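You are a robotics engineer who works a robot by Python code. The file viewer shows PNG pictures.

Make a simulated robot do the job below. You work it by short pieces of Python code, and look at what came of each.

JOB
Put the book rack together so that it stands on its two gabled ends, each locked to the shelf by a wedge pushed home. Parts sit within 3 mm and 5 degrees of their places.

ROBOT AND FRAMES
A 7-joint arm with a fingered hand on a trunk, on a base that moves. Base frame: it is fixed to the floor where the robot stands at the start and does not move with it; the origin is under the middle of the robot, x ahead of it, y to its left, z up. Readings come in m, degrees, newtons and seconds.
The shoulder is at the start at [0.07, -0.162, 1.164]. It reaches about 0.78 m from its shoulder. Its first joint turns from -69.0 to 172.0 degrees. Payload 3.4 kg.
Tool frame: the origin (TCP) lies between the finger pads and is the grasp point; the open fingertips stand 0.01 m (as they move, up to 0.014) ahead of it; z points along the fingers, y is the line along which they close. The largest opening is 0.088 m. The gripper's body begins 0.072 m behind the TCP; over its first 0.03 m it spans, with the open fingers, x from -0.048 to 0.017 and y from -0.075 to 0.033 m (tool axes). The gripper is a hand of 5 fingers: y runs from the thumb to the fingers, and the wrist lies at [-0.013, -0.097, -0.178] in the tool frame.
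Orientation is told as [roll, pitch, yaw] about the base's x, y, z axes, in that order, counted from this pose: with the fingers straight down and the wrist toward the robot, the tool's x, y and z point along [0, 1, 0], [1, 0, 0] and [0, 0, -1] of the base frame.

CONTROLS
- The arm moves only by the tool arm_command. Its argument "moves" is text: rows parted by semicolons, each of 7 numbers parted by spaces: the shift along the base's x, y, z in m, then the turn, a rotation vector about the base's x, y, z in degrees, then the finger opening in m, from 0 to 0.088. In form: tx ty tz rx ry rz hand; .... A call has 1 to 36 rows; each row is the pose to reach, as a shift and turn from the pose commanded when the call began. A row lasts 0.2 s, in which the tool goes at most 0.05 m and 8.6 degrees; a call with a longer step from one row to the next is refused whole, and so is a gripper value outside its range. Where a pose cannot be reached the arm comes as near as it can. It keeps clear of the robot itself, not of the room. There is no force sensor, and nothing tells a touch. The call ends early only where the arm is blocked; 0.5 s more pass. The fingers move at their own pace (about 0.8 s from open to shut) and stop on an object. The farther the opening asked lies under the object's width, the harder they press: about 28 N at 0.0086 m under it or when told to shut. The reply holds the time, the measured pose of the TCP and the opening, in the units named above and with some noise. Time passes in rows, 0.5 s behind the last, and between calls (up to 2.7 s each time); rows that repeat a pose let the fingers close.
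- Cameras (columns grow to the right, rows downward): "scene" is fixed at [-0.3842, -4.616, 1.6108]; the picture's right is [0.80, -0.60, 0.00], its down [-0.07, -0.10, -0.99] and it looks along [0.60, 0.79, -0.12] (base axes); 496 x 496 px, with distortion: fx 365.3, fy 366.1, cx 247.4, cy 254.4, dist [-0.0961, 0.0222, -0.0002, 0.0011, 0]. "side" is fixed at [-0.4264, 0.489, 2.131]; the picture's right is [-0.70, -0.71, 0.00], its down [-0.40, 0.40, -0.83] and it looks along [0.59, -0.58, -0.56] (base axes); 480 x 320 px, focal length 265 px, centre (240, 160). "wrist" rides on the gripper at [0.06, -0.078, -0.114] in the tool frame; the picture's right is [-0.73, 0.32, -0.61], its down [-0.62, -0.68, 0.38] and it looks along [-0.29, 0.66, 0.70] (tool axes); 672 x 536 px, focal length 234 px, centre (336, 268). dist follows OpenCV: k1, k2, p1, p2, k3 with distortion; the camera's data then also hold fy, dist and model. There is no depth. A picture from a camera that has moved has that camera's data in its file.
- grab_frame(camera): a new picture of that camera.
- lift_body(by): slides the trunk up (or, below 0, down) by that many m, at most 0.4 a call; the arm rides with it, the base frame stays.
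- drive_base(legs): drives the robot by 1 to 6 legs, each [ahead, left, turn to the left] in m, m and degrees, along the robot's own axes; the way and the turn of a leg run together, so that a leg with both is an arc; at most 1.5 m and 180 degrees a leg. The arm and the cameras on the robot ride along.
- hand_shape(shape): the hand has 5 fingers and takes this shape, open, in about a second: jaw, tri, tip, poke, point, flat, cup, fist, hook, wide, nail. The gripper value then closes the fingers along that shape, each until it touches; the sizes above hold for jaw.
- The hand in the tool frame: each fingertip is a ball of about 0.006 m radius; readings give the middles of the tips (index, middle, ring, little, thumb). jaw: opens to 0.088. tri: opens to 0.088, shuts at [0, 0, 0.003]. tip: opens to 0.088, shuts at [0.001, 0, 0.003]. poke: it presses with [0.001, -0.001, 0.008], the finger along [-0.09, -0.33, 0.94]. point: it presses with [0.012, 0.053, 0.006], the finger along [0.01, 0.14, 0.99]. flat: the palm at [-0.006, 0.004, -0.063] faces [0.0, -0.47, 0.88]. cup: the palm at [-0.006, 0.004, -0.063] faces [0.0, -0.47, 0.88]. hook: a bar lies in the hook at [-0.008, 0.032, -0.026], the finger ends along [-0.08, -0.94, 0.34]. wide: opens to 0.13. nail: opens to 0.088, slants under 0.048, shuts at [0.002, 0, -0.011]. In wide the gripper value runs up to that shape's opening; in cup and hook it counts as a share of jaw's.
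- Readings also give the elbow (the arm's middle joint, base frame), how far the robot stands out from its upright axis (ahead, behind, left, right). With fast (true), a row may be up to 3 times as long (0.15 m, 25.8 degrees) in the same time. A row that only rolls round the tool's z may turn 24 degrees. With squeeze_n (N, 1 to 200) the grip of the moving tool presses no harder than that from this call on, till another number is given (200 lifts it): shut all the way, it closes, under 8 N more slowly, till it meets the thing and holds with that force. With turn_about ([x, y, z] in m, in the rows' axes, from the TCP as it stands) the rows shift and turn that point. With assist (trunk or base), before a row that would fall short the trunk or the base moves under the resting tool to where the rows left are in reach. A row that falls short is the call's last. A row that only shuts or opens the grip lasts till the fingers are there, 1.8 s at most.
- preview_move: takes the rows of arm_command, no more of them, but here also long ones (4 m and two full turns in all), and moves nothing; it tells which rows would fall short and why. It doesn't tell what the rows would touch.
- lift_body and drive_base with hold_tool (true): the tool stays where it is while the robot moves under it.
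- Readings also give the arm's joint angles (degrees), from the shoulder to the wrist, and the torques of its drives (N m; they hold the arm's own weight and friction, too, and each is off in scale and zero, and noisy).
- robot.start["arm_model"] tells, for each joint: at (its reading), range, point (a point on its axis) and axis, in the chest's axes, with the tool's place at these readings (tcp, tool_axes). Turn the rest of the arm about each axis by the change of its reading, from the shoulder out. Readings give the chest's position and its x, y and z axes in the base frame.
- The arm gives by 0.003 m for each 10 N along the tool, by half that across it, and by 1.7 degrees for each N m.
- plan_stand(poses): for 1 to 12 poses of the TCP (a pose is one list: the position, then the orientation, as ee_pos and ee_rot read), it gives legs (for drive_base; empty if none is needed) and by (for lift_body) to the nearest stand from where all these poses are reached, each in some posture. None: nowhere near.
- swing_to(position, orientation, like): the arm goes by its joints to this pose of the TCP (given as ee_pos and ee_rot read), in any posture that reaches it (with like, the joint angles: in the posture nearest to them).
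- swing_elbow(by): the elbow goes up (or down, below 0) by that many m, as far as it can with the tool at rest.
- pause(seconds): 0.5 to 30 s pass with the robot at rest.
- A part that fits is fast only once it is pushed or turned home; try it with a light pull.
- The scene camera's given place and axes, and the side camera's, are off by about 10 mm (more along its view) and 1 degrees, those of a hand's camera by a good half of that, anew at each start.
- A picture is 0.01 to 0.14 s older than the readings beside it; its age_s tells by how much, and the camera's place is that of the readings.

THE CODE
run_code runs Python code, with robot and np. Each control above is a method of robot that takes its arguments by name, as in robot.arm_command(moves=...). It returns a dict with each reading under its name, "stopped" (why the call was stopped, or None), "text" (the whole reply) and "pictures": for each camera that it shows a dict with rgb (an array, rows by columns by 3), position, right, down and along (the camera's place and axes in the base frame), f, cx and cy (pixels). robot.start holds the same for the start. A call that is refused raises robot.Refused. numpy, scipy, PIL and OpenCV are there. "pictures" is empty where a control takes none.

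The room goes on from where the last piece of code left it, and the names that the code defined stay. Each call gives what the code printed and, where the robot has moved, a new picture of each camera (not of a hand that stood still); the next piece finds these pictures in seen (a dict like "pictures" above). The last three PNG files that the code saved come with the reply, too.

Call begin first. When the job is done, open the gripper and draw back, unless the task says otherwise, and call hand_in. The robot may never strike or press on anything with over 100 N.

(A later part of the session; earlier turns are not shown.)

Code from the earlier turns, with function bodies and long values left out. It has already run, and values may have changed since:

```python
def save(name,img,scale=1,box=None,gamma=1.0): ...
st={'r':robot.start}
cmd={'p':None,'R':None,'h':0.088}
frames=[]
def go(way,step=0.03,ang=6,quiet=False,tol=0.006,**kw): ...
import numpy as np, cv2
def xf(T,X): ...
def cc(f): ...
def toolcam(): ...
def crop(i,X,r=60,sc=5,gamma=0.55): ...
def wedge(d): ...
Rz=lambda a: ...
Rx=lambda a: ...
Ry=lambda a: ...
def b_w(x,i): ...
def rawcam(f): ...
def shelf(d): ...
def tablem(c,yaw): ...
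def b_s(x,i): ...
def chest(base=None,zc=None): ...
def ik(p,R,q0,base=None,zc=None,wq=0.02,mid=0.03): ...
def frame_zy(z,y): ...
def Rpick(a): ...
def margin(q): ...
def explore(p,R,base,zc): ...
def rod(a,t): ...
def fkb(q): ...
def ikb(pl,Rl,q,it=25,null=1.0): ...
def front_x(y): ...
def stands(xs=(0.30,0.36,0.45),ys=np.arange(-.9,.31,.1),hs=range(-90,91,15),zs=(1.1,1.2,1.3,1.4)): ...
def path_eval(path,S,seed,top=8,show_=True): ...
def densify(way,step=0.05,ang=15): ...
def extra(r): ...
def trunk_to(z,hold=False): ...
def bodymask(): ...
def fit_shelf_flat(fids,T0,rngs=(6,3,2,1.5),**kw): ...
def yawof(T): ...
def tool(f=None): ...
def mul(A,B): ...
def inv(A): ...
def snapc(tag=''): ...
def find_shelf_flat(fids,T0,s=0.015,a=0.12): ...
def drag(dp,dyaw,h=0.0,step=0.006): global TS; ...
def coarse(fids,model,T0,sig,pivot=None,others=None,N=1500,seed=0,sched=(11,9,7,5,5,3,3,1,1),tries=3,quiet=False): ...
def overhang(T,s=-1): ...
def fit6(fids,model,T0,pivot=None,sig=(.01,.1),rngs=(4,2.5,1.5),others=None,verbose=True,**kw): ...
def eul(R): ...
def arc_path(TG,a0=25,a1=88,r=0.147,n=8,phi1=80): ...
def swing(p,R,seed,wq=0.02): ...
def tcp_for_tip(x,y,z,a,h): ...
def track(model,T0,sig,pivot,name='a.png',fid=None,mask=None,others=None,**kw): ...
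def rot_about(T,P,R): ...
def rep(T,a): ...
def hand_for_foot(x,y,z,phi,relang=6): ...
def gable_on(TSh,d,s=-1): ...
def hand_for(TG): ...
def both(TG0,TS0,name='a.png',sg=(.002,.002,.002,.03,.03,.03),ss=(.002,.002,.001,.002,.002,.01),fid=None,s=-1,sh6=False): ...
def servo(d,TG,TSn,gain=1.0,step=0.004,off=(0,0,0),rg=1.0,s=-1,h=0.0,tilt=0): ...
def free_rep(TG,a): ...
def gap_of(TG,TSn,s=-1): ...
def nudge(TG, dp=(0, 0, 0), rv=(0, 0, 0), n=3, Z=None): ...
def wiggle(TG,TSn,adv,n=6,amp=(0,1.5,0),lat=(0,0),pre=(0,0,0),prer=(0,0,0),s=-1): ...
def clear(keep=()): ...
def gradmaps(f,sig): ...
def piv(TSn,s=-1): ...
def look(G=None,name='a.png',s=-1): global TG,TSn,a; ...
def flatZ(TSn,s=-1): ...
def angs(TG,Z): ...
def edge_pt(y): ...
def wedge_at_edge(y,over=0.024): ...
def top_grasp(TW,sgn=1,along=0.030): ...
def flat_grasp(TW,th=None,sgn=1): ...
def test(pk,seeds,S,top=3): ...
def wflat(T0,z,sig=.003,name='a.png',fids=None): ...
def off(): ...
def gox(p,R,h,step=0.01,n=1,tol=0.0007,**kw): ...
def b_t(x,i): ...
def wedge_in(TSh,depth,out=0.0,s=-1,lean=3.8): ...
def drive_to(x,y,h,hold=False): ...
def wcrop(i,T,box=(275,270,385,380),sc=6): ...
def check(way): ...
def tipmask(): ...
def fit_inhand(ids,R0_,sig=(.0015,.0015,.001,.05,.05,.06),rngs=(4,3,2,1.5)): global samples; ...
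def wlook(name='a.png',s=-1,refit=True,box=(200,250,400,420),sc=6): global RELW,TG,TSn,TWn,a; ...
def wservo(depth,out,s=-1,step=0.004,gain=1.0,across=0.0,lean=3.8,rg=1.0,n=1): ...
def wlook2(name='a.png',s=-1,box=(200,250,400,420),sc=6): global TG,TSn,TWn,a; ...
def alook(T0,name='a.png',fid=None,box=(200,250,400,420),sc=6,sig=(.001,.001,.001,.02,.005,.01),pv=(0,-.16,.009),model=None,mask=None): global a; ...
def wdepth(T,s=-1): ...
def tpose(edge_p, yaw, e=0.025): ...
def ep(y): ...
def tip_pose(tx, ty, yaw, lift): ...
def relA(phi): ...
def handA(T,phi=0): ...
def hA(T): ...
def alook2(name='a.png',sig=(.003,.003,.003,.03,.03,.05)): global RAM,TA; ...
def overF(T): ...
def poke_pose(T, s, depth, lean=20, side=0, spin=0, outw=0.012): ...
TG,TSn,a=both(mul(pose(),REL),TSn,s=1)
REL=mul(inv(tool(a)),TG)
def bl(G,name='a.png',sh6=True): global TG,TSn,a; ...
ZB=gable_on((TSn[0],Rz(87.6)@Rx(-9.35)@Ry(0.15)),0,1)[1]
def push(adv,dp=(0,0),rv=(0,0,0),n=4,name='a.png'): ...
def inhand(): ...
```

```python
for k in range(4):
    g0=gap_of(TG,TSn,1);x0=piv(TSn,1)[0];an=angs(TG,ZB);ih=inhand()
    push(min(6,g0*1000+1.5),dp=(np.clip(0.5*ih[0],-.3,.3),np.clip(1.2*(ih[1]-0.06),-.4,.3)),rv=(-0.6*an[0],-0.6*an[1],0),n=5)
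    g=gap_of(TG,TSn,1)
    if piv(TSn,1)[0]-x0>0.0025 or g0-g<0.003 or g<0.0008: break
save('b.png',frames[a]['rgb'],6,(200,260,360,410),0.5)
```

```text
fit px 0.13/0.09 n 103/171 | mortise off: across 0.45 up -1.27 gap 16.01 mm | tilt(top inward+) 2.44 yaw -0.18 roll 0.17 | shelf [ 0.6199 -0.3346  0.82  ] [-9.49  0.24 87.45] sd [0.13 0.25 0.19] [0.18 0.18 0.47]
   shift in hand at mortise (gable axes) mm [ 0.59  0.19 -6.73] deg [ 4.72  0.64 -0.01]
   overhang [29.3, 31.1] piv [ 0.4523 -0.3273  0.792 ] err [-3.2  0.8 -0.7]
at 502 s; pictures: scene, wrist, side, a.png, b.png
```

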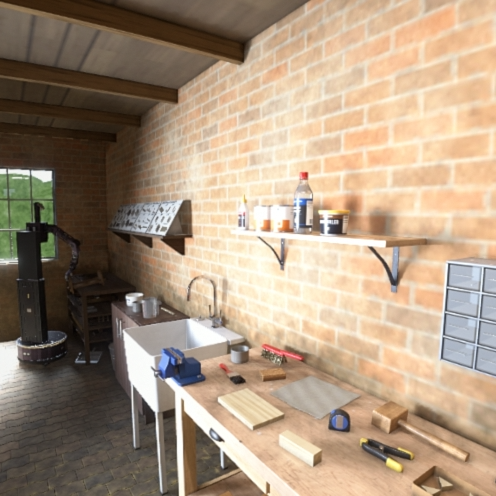

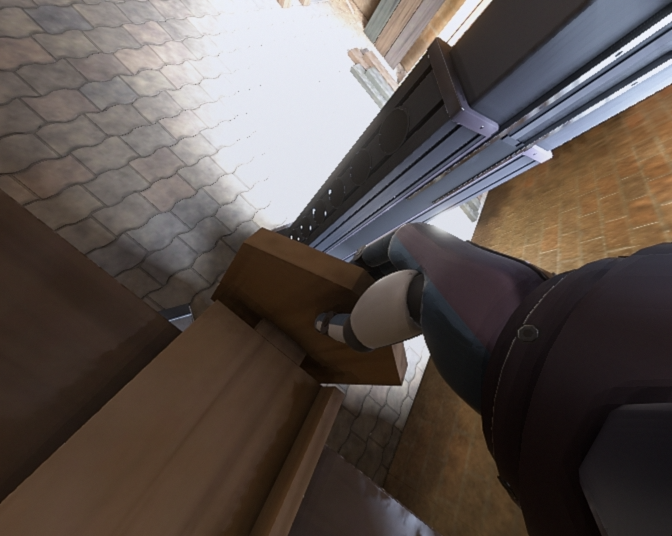

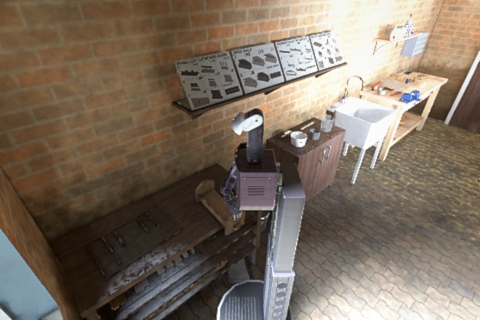

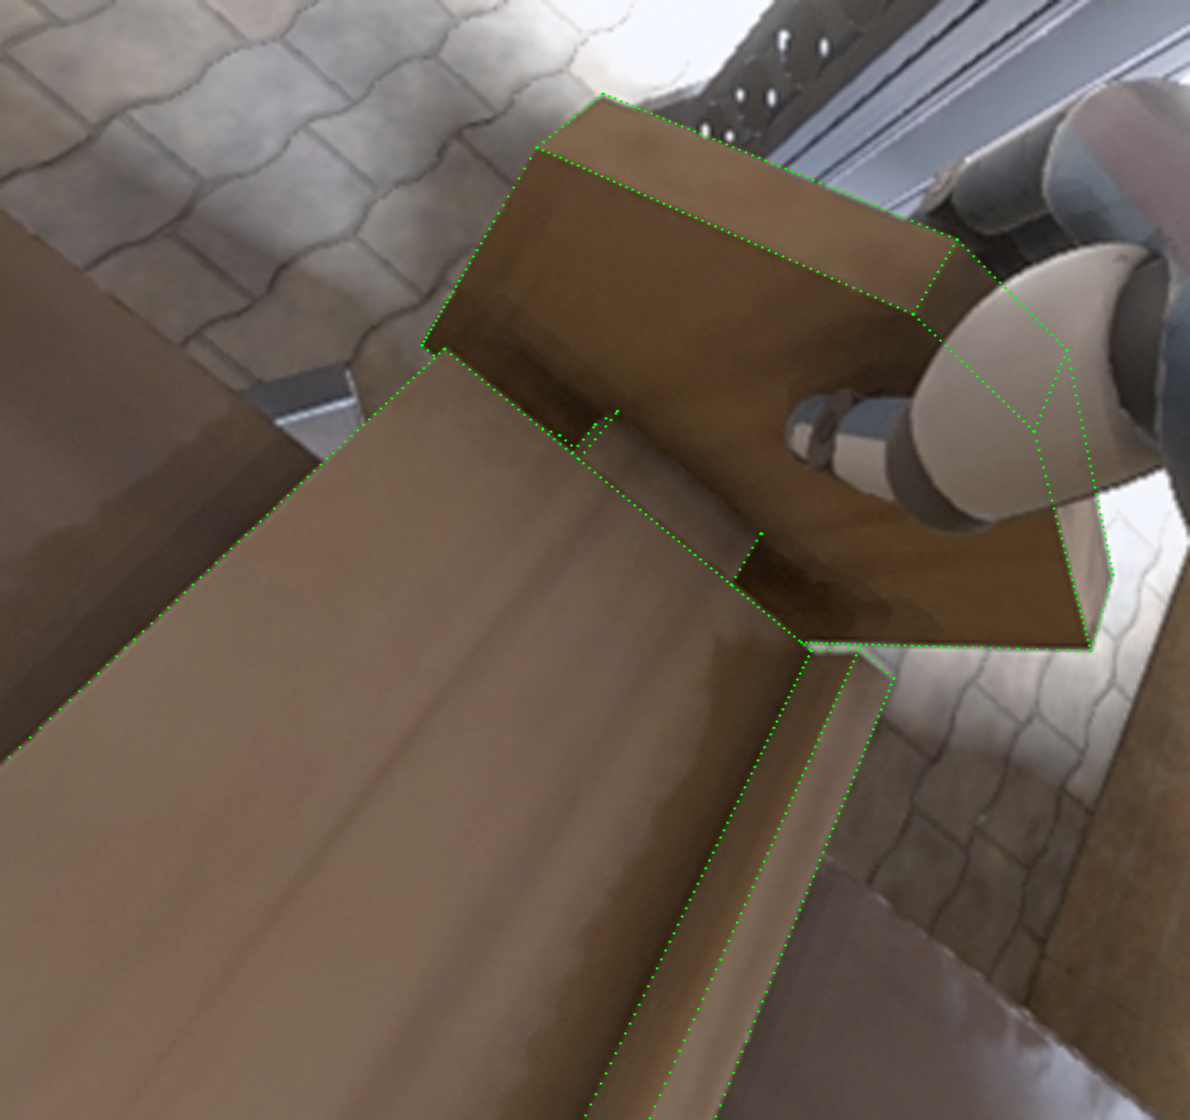

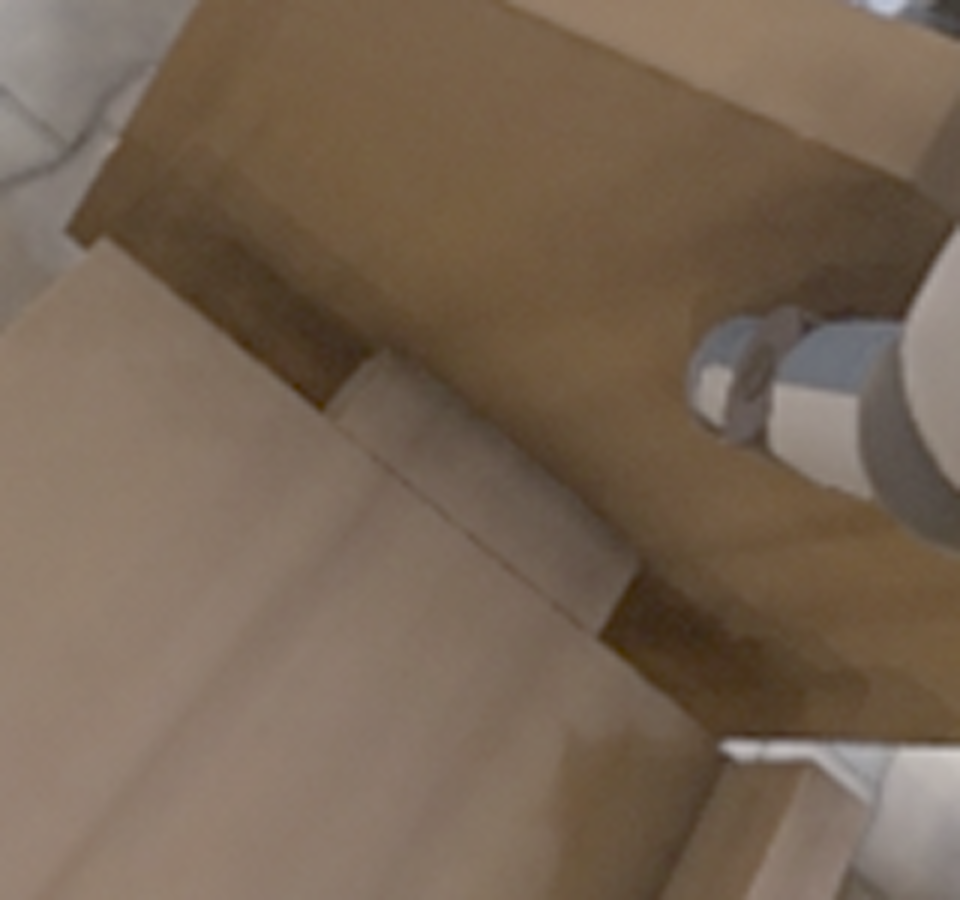

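```python
push(-6,dp=(0.2,0.3),n=3,name=None)
an=angs(TG,ZB)
push(6,dp=(0,0.4),rv=(0,-0.5*an[1],0),n=5)
```

```text
fit px 0.12/0.08 n 104/175 | mortise off: across 0.49 up -1.41 gap 14.83 mm | tilt(top inward+) -0.30 yaw -0.43 roll -0.58 | shelf [ 0.6194 -0.3346  0.8197] [-9.37 -0.01 87.49] sd [0.13 0.24 0.19] [0.17 0.16 0.45]
   shift in hand at mortise (gable axes) mm [ 0.09 -0.07 -3.25] deg [ 2.37  0.38 -0.45]
   overhang [29.8, 31.7] piv [ 0.4518 -0.3273  0.792 ] err [-0.   0.4  0.4]
fit px 0.09/0.10 n 95/169 | mortise off: across 0.40 up -1.34 gap 12.31 mm | tilt(top inward+) 1.04 yaw -0.84 roll -0.17 | shelf [ 0.6207 -0.3343  0.8194] [-9.47  0.19 87.5 ] sd [0.13 0.24 0.23] [0.19 0.19 0.47]
   shift in hand at mortise (gable axes) mm [ 0.31 -0.11 -4.97] deg [ 3.6  -0.05 -0.24]
   overhang [28.5, 30.4] piv [ 0.4532 -0.3271  0.7914] err [-0.5  0.5 -0.3]
at 505 s; pictures: scene, wrist, side, a.png
```

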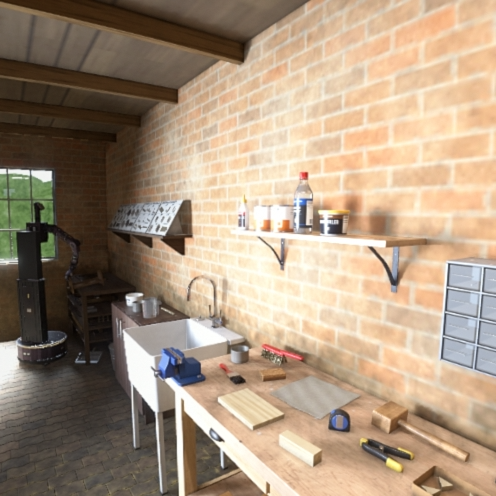

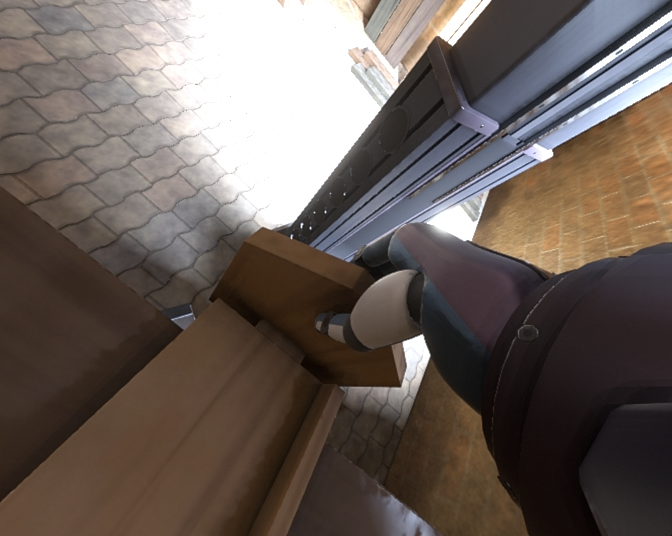

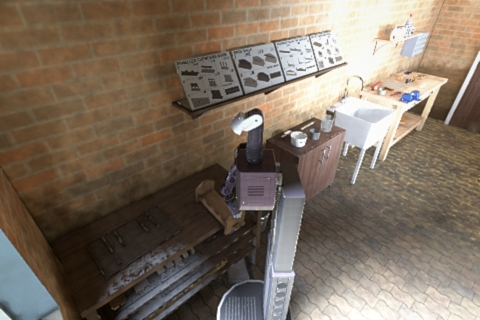

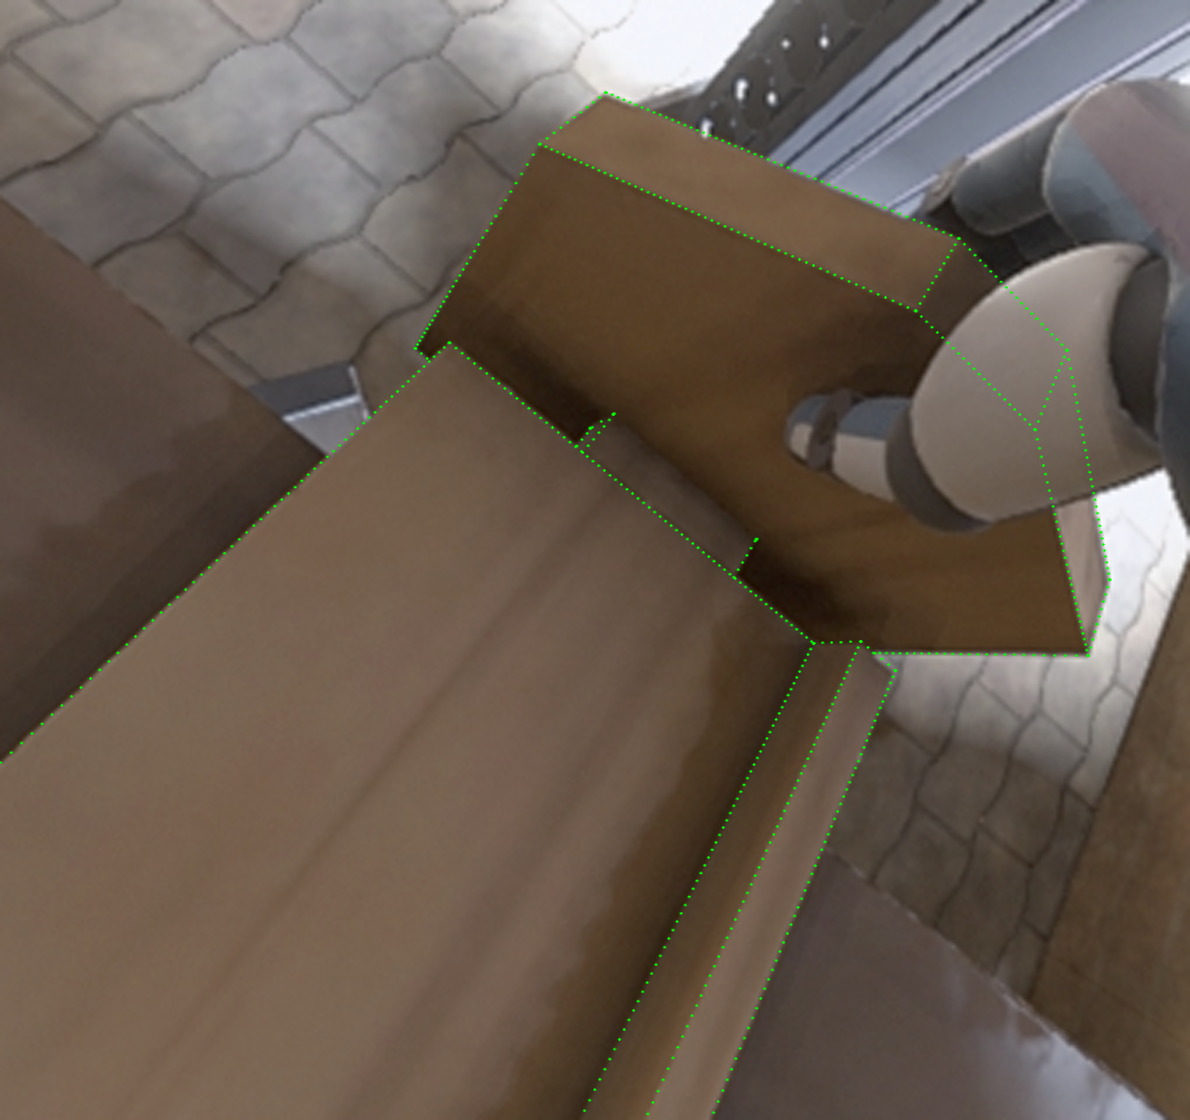

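```python
an=angs(TG,ZB)
push(4,dp=(0.1,-0.6),rv=(-0.6*an[0],-0.5*an[1],0),n=5)
for k in range(3):
    g0=gap_of(TG,TSn,1);x0=piv(TSn,1)[0];an=angs(TG,ZB);ih=inhand()
    if g0<0.0008: break
    push(min(5,g0*1000+1.5),dp=(np.clip(0.5*ih[0],-.3,.3),np.clip(1.2*(ih[1]-0.05),-.4,.3)),rv=(-0.6*an[0],-0.6*an[1],0),n=5)
    g=gap_of(TG,TSn,1)
    if piv(TSn,1)[0]-x0>0.002 or g0-g<0.002: break
save('b.png',frames[a]['rgb'],6,(200,260,360,410),0.5)
```

```text
fit px 0.08/0.08 n 93/182 | mortise off: across 0.47 up -1.43 gap 7.08 mm | tilt(top inward+) 0.07 yaw -0.03 roll -0.08 | shelf [ 0.6203 -0.3353  0.8189] [-9.55  0.16 87.3 ] sd [0.14 0.24 0.25] [0.19 0.23 0.45]
   shift in hand at mortise (gable axes) mm [ 0.38  0.1  -4.57] deg [ 3.36  0.21 -0.19]
   overhang [29.0, 30.4] piv [ 0.4529 -0.3275  0.7907] err [-0.2 -0.6 -1. ]
fit px 0.14/0.07 n 94/180 | mortise off: across 0.64 up -1.43 gap 5.64 mm | tilt(top inward+) 1.60 yaw 0.18 roll -0.17 | shelf [ 0.6198 -0.3347  0.8199] [-9.37 -0.07 87.47] sd [0.16 0.25 0.26] [0.17 0.24 0.42]
   shift in hand at mortise (gable axes) mm [ 0.55  0.16 -6.77] deg [ 4.7  -0.01 -0.23]
   overhang [29.4, 31.2] piv [ 0.4523 -0.3273  0.7922] err [-1.8 -0.8 -0.2]
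at 507 s; pictures: scene, wrist, side, a.png, b.png
```

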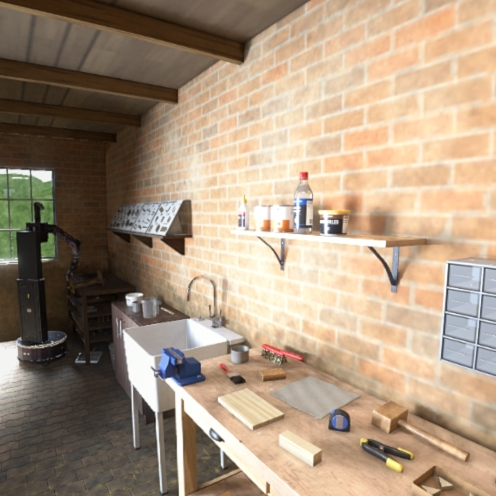

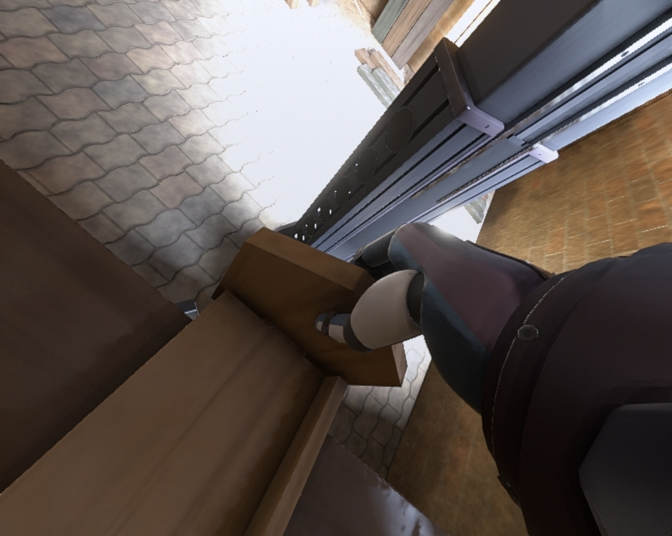

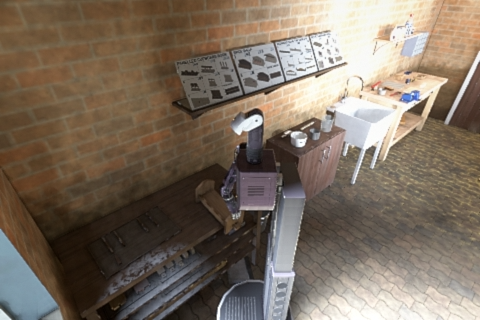

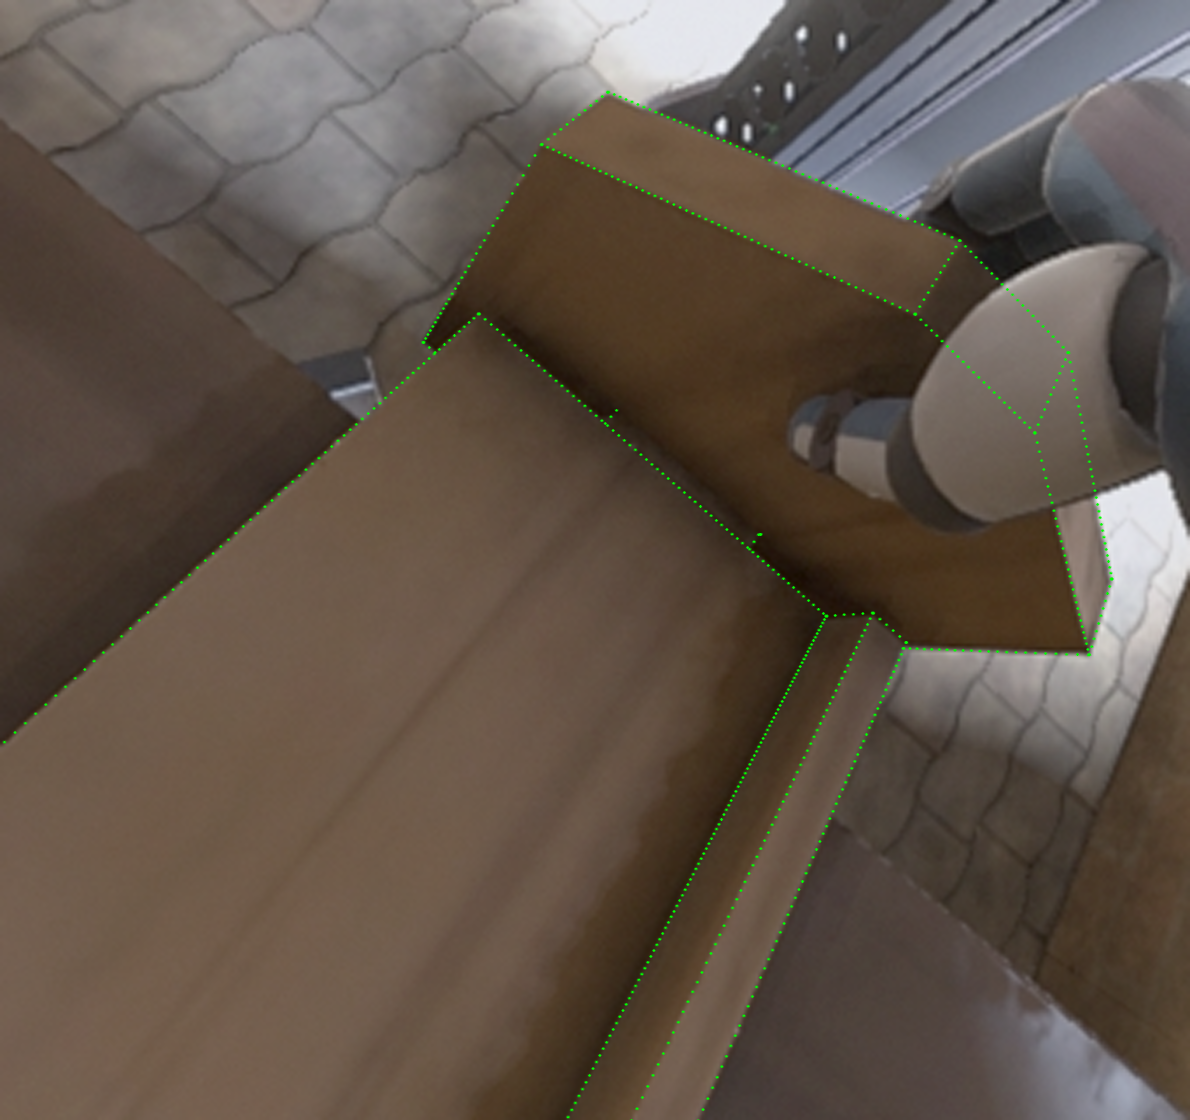

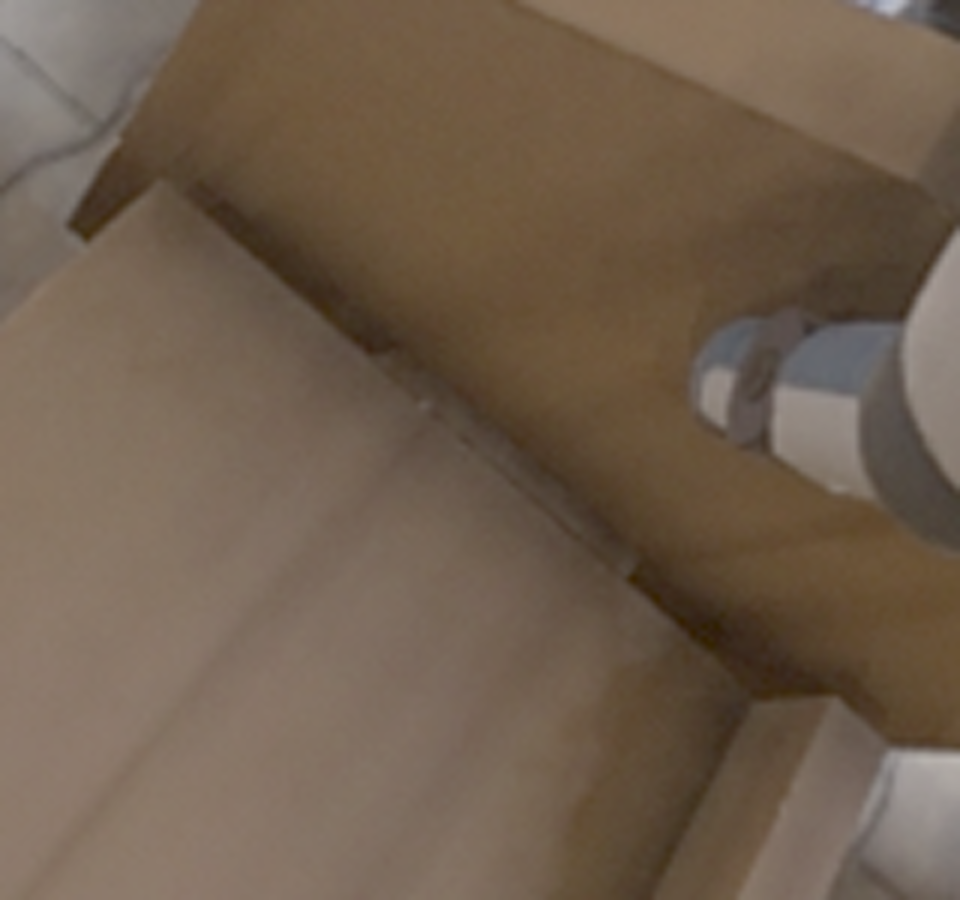

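```python
push(-1,dp=(0.4,0.3),rv=(-2.0,0,0),n=4,name=None)
for k in range(3):
    g0=gap_of(TG,TSn,1);x0=piv(TSn,1)[0];an=angs(TG,ZB);ih=inhand()
    if g0<0.0008: break
    push(min(3.5,g0*1000+1.0),dp=(np.clip(0.5*ih[0],-.3,.3),np.clip(1.2*(ih[1]-0.05),-.4,.3)),rv=(-0.6*an[0]-0.3,-0.6*an[1],0),n=5)
    g=gap_of(TG,TSn,1)
    if piv(TSn,1)[0]-x0>0.002 or g0-g<0.001: break
save('b.png',frames[a]['rgb'],6,(200,260,360,410),0.5)
```

```text
fit px 0.11/0.08 n 94/181 | mortise off: across 0.50 up -1.39 gap 3.06 mm | tilt(top inward+) -1.69 yaw 0.22 roll 0.31 | shelf [ 0.6197 -0.3328  0.82  ] [-9.51  0.35 87.34] sd [0.14 0.24 0.26] [0.18 0.21 0.44]
   shift in hand at mortise (gable axes) mm [ 0.74  0.11 -4.79] deg [ 3.4  -0.11 -0.18]
   overhang [29.8, 31.3] piv [ 0.4522 -0.3251  0.7919] err [-0.7  1.4 -0.9]
fit px 0.10/0.07 n 92/182 | mortise off: across 0.39 up -1.47 gap 2.08 mm | tilt(top inward+) -0.22 yaw 0.61 roll -0.48 | shelf [ 0.6198 -0.3337  0.8194] [-9.31  0.09 87.23] sd [0.15 0.25 0.27] [0.18 0.22 0.43]
   shift in hand at mortise (gable axes) mm [ 0.45  0.1  -6.04] deg [ 4.23  0.26 -0.52]
   overhang [29.8, 31.0] piv [ 0.4522 -0.3256  0.7919] err [-0.7  0.7 -0.6]
at 510 s; pictures: scene, wrist, side, a.png, b.png
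```

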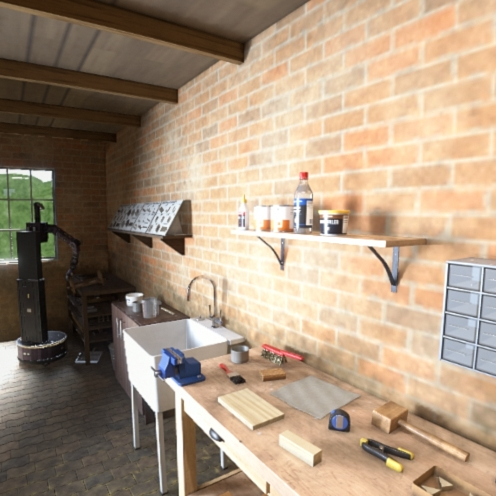

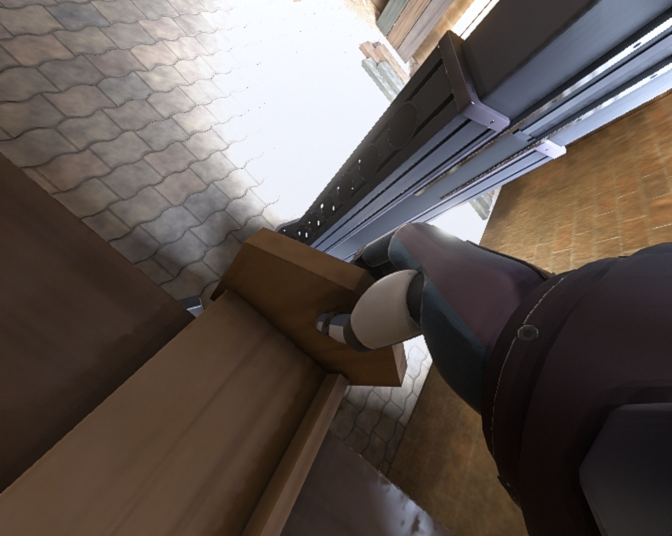

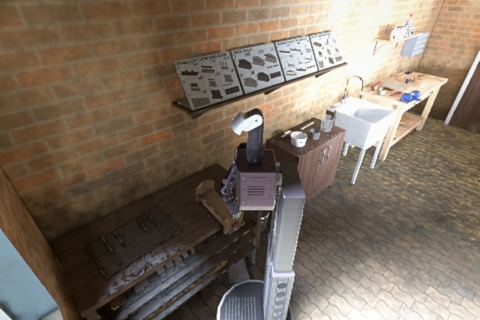

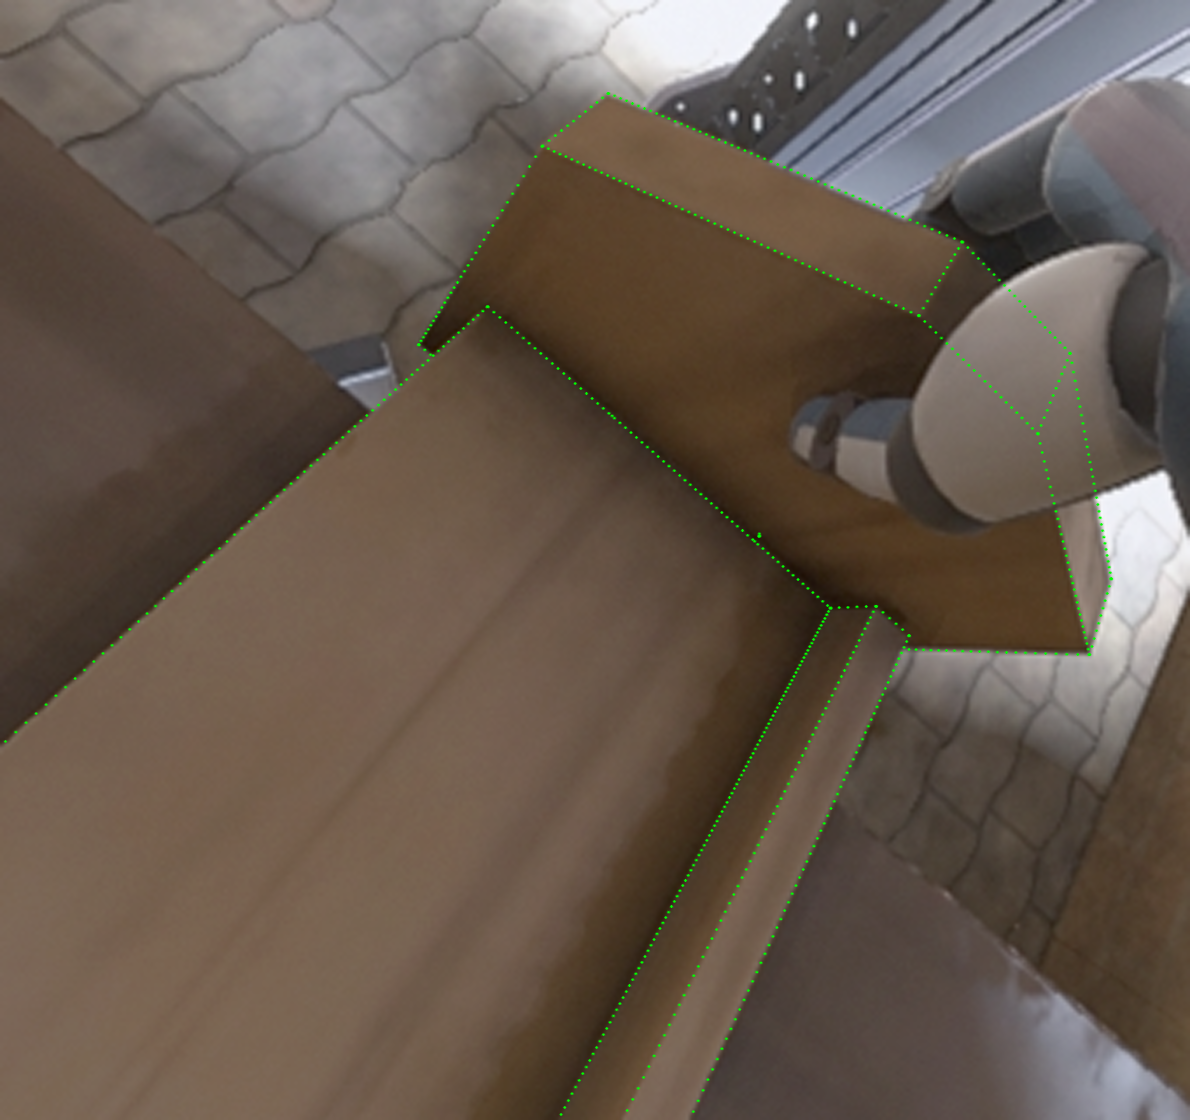

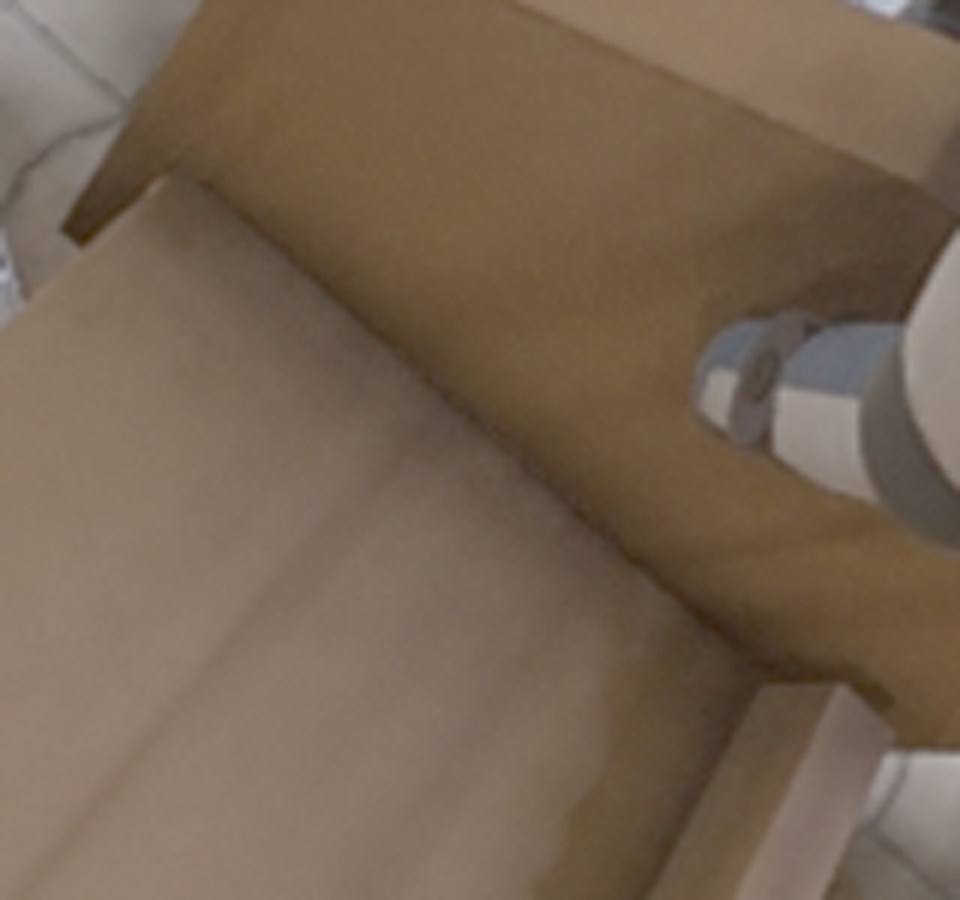

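```python
push(2.5,dp=(0.2,0.0),rv=(-0.8,-0.5,0),n=5,name=None)
push(2.0,dp=(0.0,0.0),rv=(-0.3,0,0),n=5)
save('b.png',frames[a]['rgb'],6,(200,260,360,410),0.5)
```

```text
fit px 0.11/0.06 n 92/183 | mortise off: across 0.47 up -1.34 gap 1.19 mm | tilt(top inward+) 0.01 yaw -0.06 roll -0.68 | shelf [ 0.62   -0.3342  0.8201] [-9.45 -0.04 87.25] sd [0.15 0.25 0.26] [0.17 0.22 0.43]
   shift in hand at mortise (gable axes) mm [ 0.23  0.01 -7.03] deg [ 4.93  0.12 -0.68]
   overhang [29.5, 30.7] piv [ 0.4525 -0.3262  0.7922] err [-2.5 -0.2 -0.2]
fit px 0.07/0.06 n 90/216 | mortise off: across 0.53 up -1.25 gap 1.52 mm | tilt(top inward+) 1.29 yaw -0.08 roll -0.34 | shelf [ 0.621  -0.3341  0.8204] [-9.5  -0.09 87.25] sd [0.15 0.26 0.26] [0.18 0.23 0.42]
   shift in hand at mortise (gable axes) mm [ 0.7   0.17 -9.63] deg [ 6.71  0.09 -0.34]
   overhang [28.5, 29.8] piv [ 0.4535 -0.326   0.7923] err [-1.4  0.3 -0.6]
at 512 s; pictures: scene, wrist, side, a.png, b.png
```

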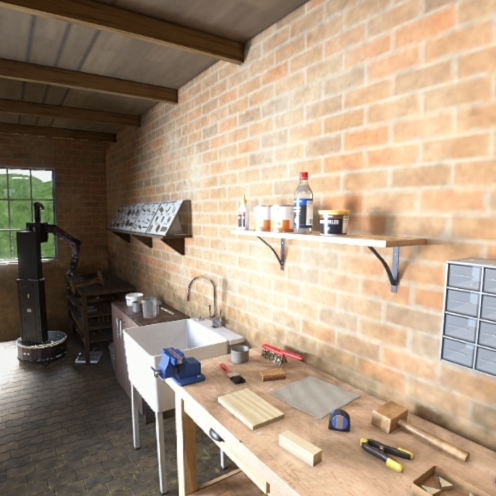

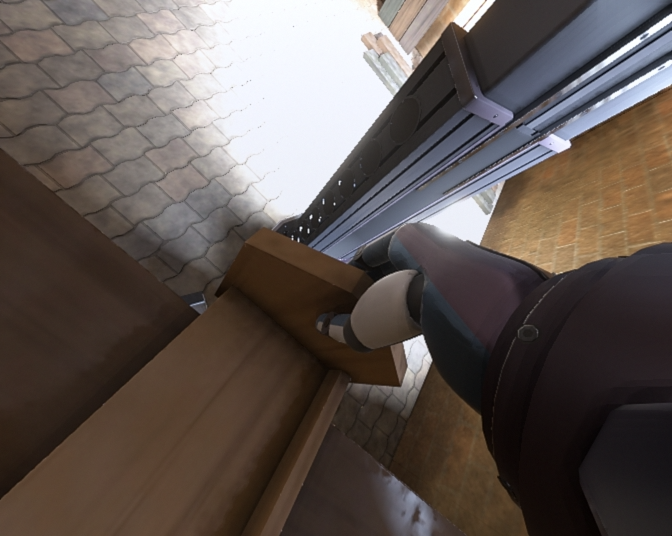

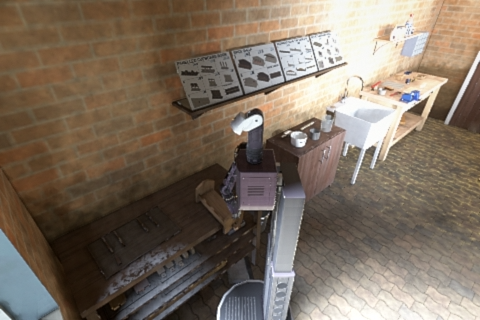

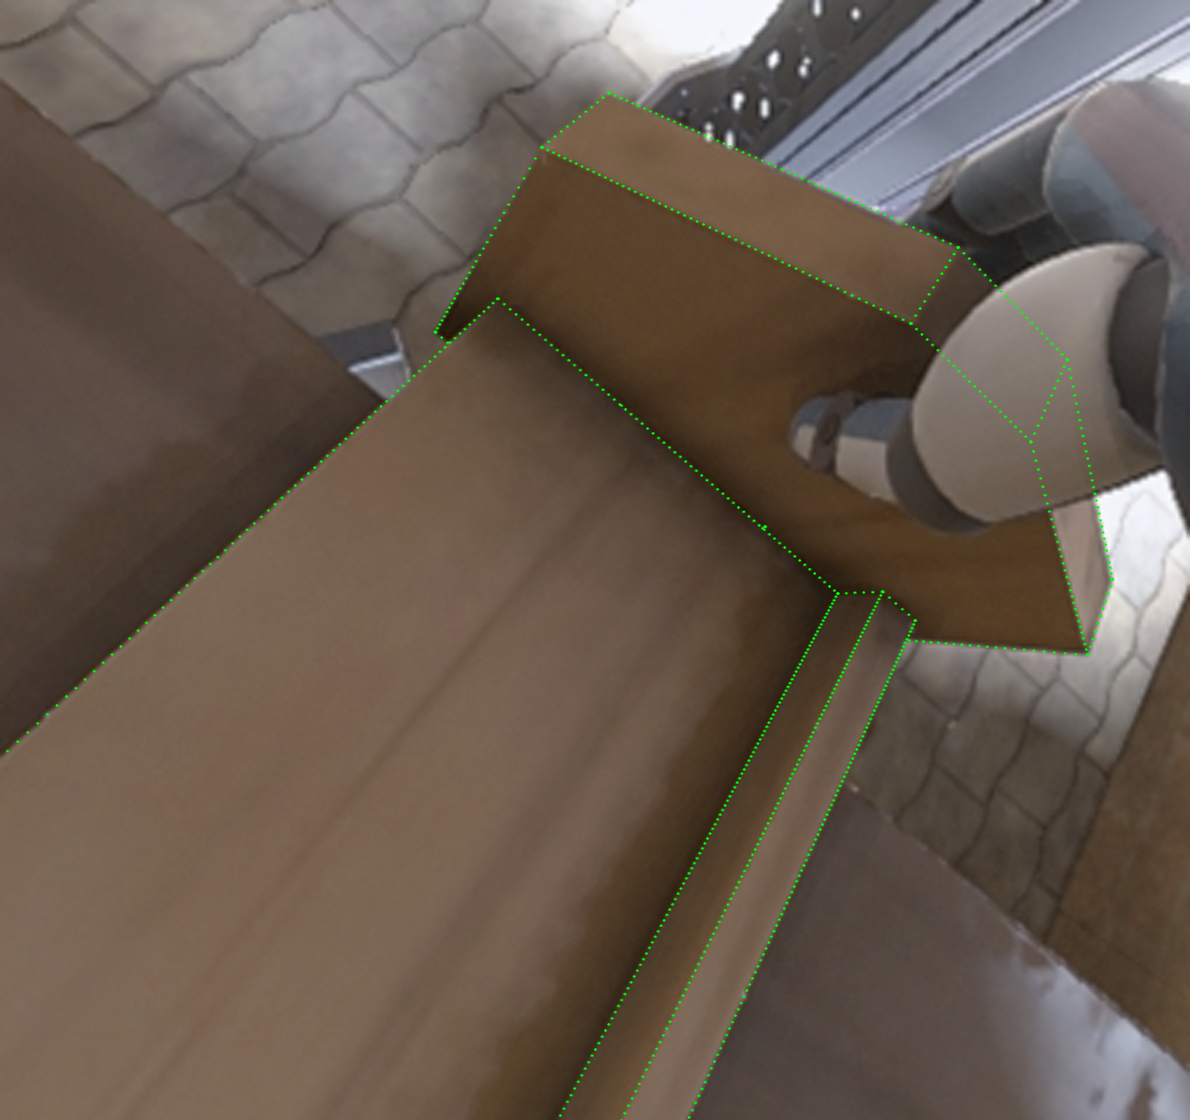

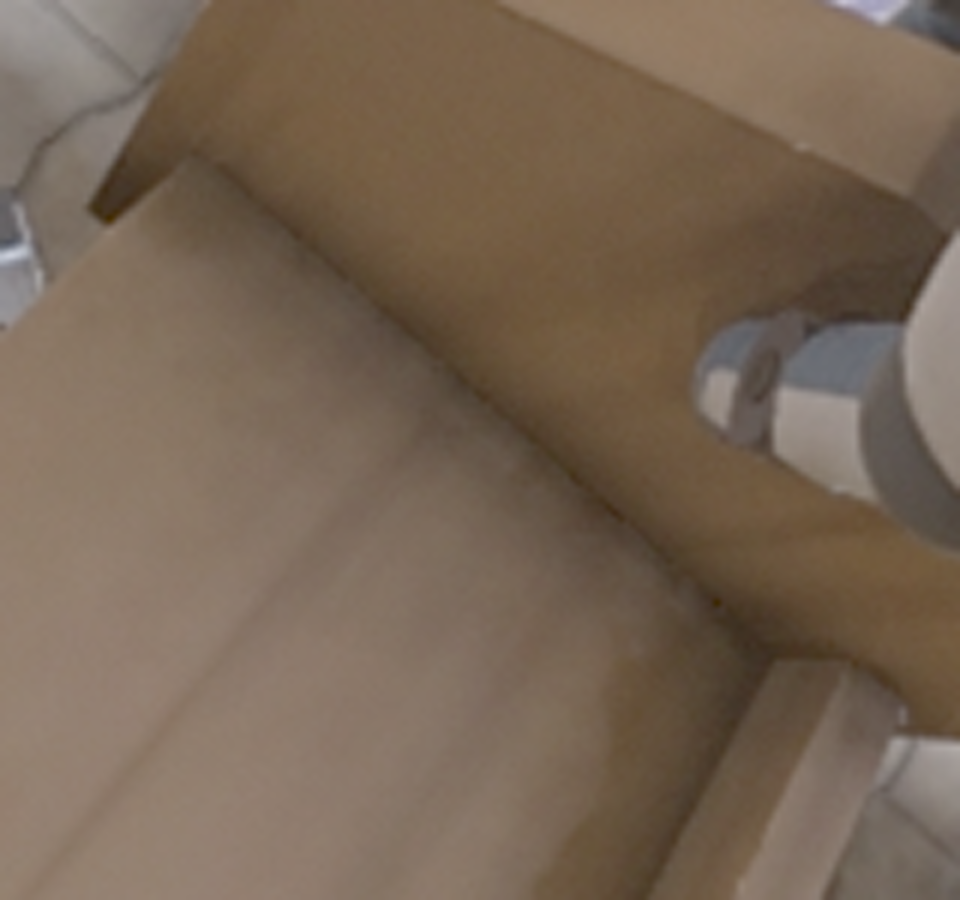

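```python
push(-2.5,n=2,name=None)
r=go([(cmd['p'],cmd['R'],0.022,3),(cmd['p'],cmd['R'],0.055,3)])
bl(TG,None)
r=go([(cmd['p']+ZB[:,1]*0.08,cmd['R'],0.055)],step=0.012)
bl(TG)
```

```text
fit px 0.11/0.05 n 90/213 | mortise off: across 0.52 up -1.21 gap 1.34 mm | tilt(top inward+) 0.69 yaw -0.07 roll -0.42 | shelf [ 0.6193 -0.334   0.8197] [-9.38 -0.07 87.22] sd [0.16 0.26 0.26] [0.18 0.22 0.41]
   shift in hand at mortise (gable axes) mm [ 0.54  0.2  -8.67] deg [ 6.18  0.12 -0.42]
   overhang [30.3, 31.5] piv [ 0.4518 -0.3259  0.7919] err [-0.4 -0.3  0. ]
pos [0.4526, -0.3266, 0.8862] rot [3.0, 14.4, -176.2] w 0.0533 err mm [-0.9  0.1  0.2] deg [ 0.1 -0.1 -0. ] q [-2.1, 64.4, -61.5, 95.1, -110.9, 48.1, 66.1] tau [1.67, 8.92, 1.74, 1.98, 0.28, 0.18, 0.04]
fit px 0.10/0.06 n 90/214 | mortise off: across 0.53 up -1.61 gap 1.39 mm | tilt(top inward+) 0.11 yaw -0.03 roll 0.06 | shelf [ 0.6193 -0.3342  0.8197] [-9.38 -0.06 87.14] sd [0.15 0.26 0.26] [0.17 0.2  0.41]
   shift in hand at mortise (gable axes) mm [ 0.18 -0.47 -8.29] deg [ 5.63  0.12 -0.04]
   overhang [30.3, 31.3] piv [ 0.4518 -0.3258  0.792 ] err [-0.9  0.1  0.2]
pos [0.44, -0.3255, 0.9656] rot [3.0, 14.4, -176.1] w 0.0534 err mm [-0.5  0.5  0.7] deg [ 0.1 -0.1  0.1] q [-4.6, 77.1, -59.6, 115.8, -113.8, 49.8, 78.3] tau [2.22, 9.04, 1.83, 2.11, 0.36, 0.17, 0.0]
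fit px 0.13/0.05 n 68/319 | mortise off: across 0.45 up -4.00 gap 3.69 mm | tilt(top inward+) -0.10 yaw -0.15 roll -0.19 | shelf [ 0.6227 -0.334   0.8201] [-9.53 -0.26 87.23] sd [0.31 1.32 0.5 ] [0.17 0.21 0.53]
   shift in hand at mortise (gable axes) mm [ -0.02 -83.2  -16.75] deg [ 5.36 -0.02 -0.04]
   overhang [26.8, 28.0] piv [ 0.4553 -0.3257  0.792 ] err [-0.5  0.5  0.7]
at 517 s; pictures: scene, wrist, side, a.png
```

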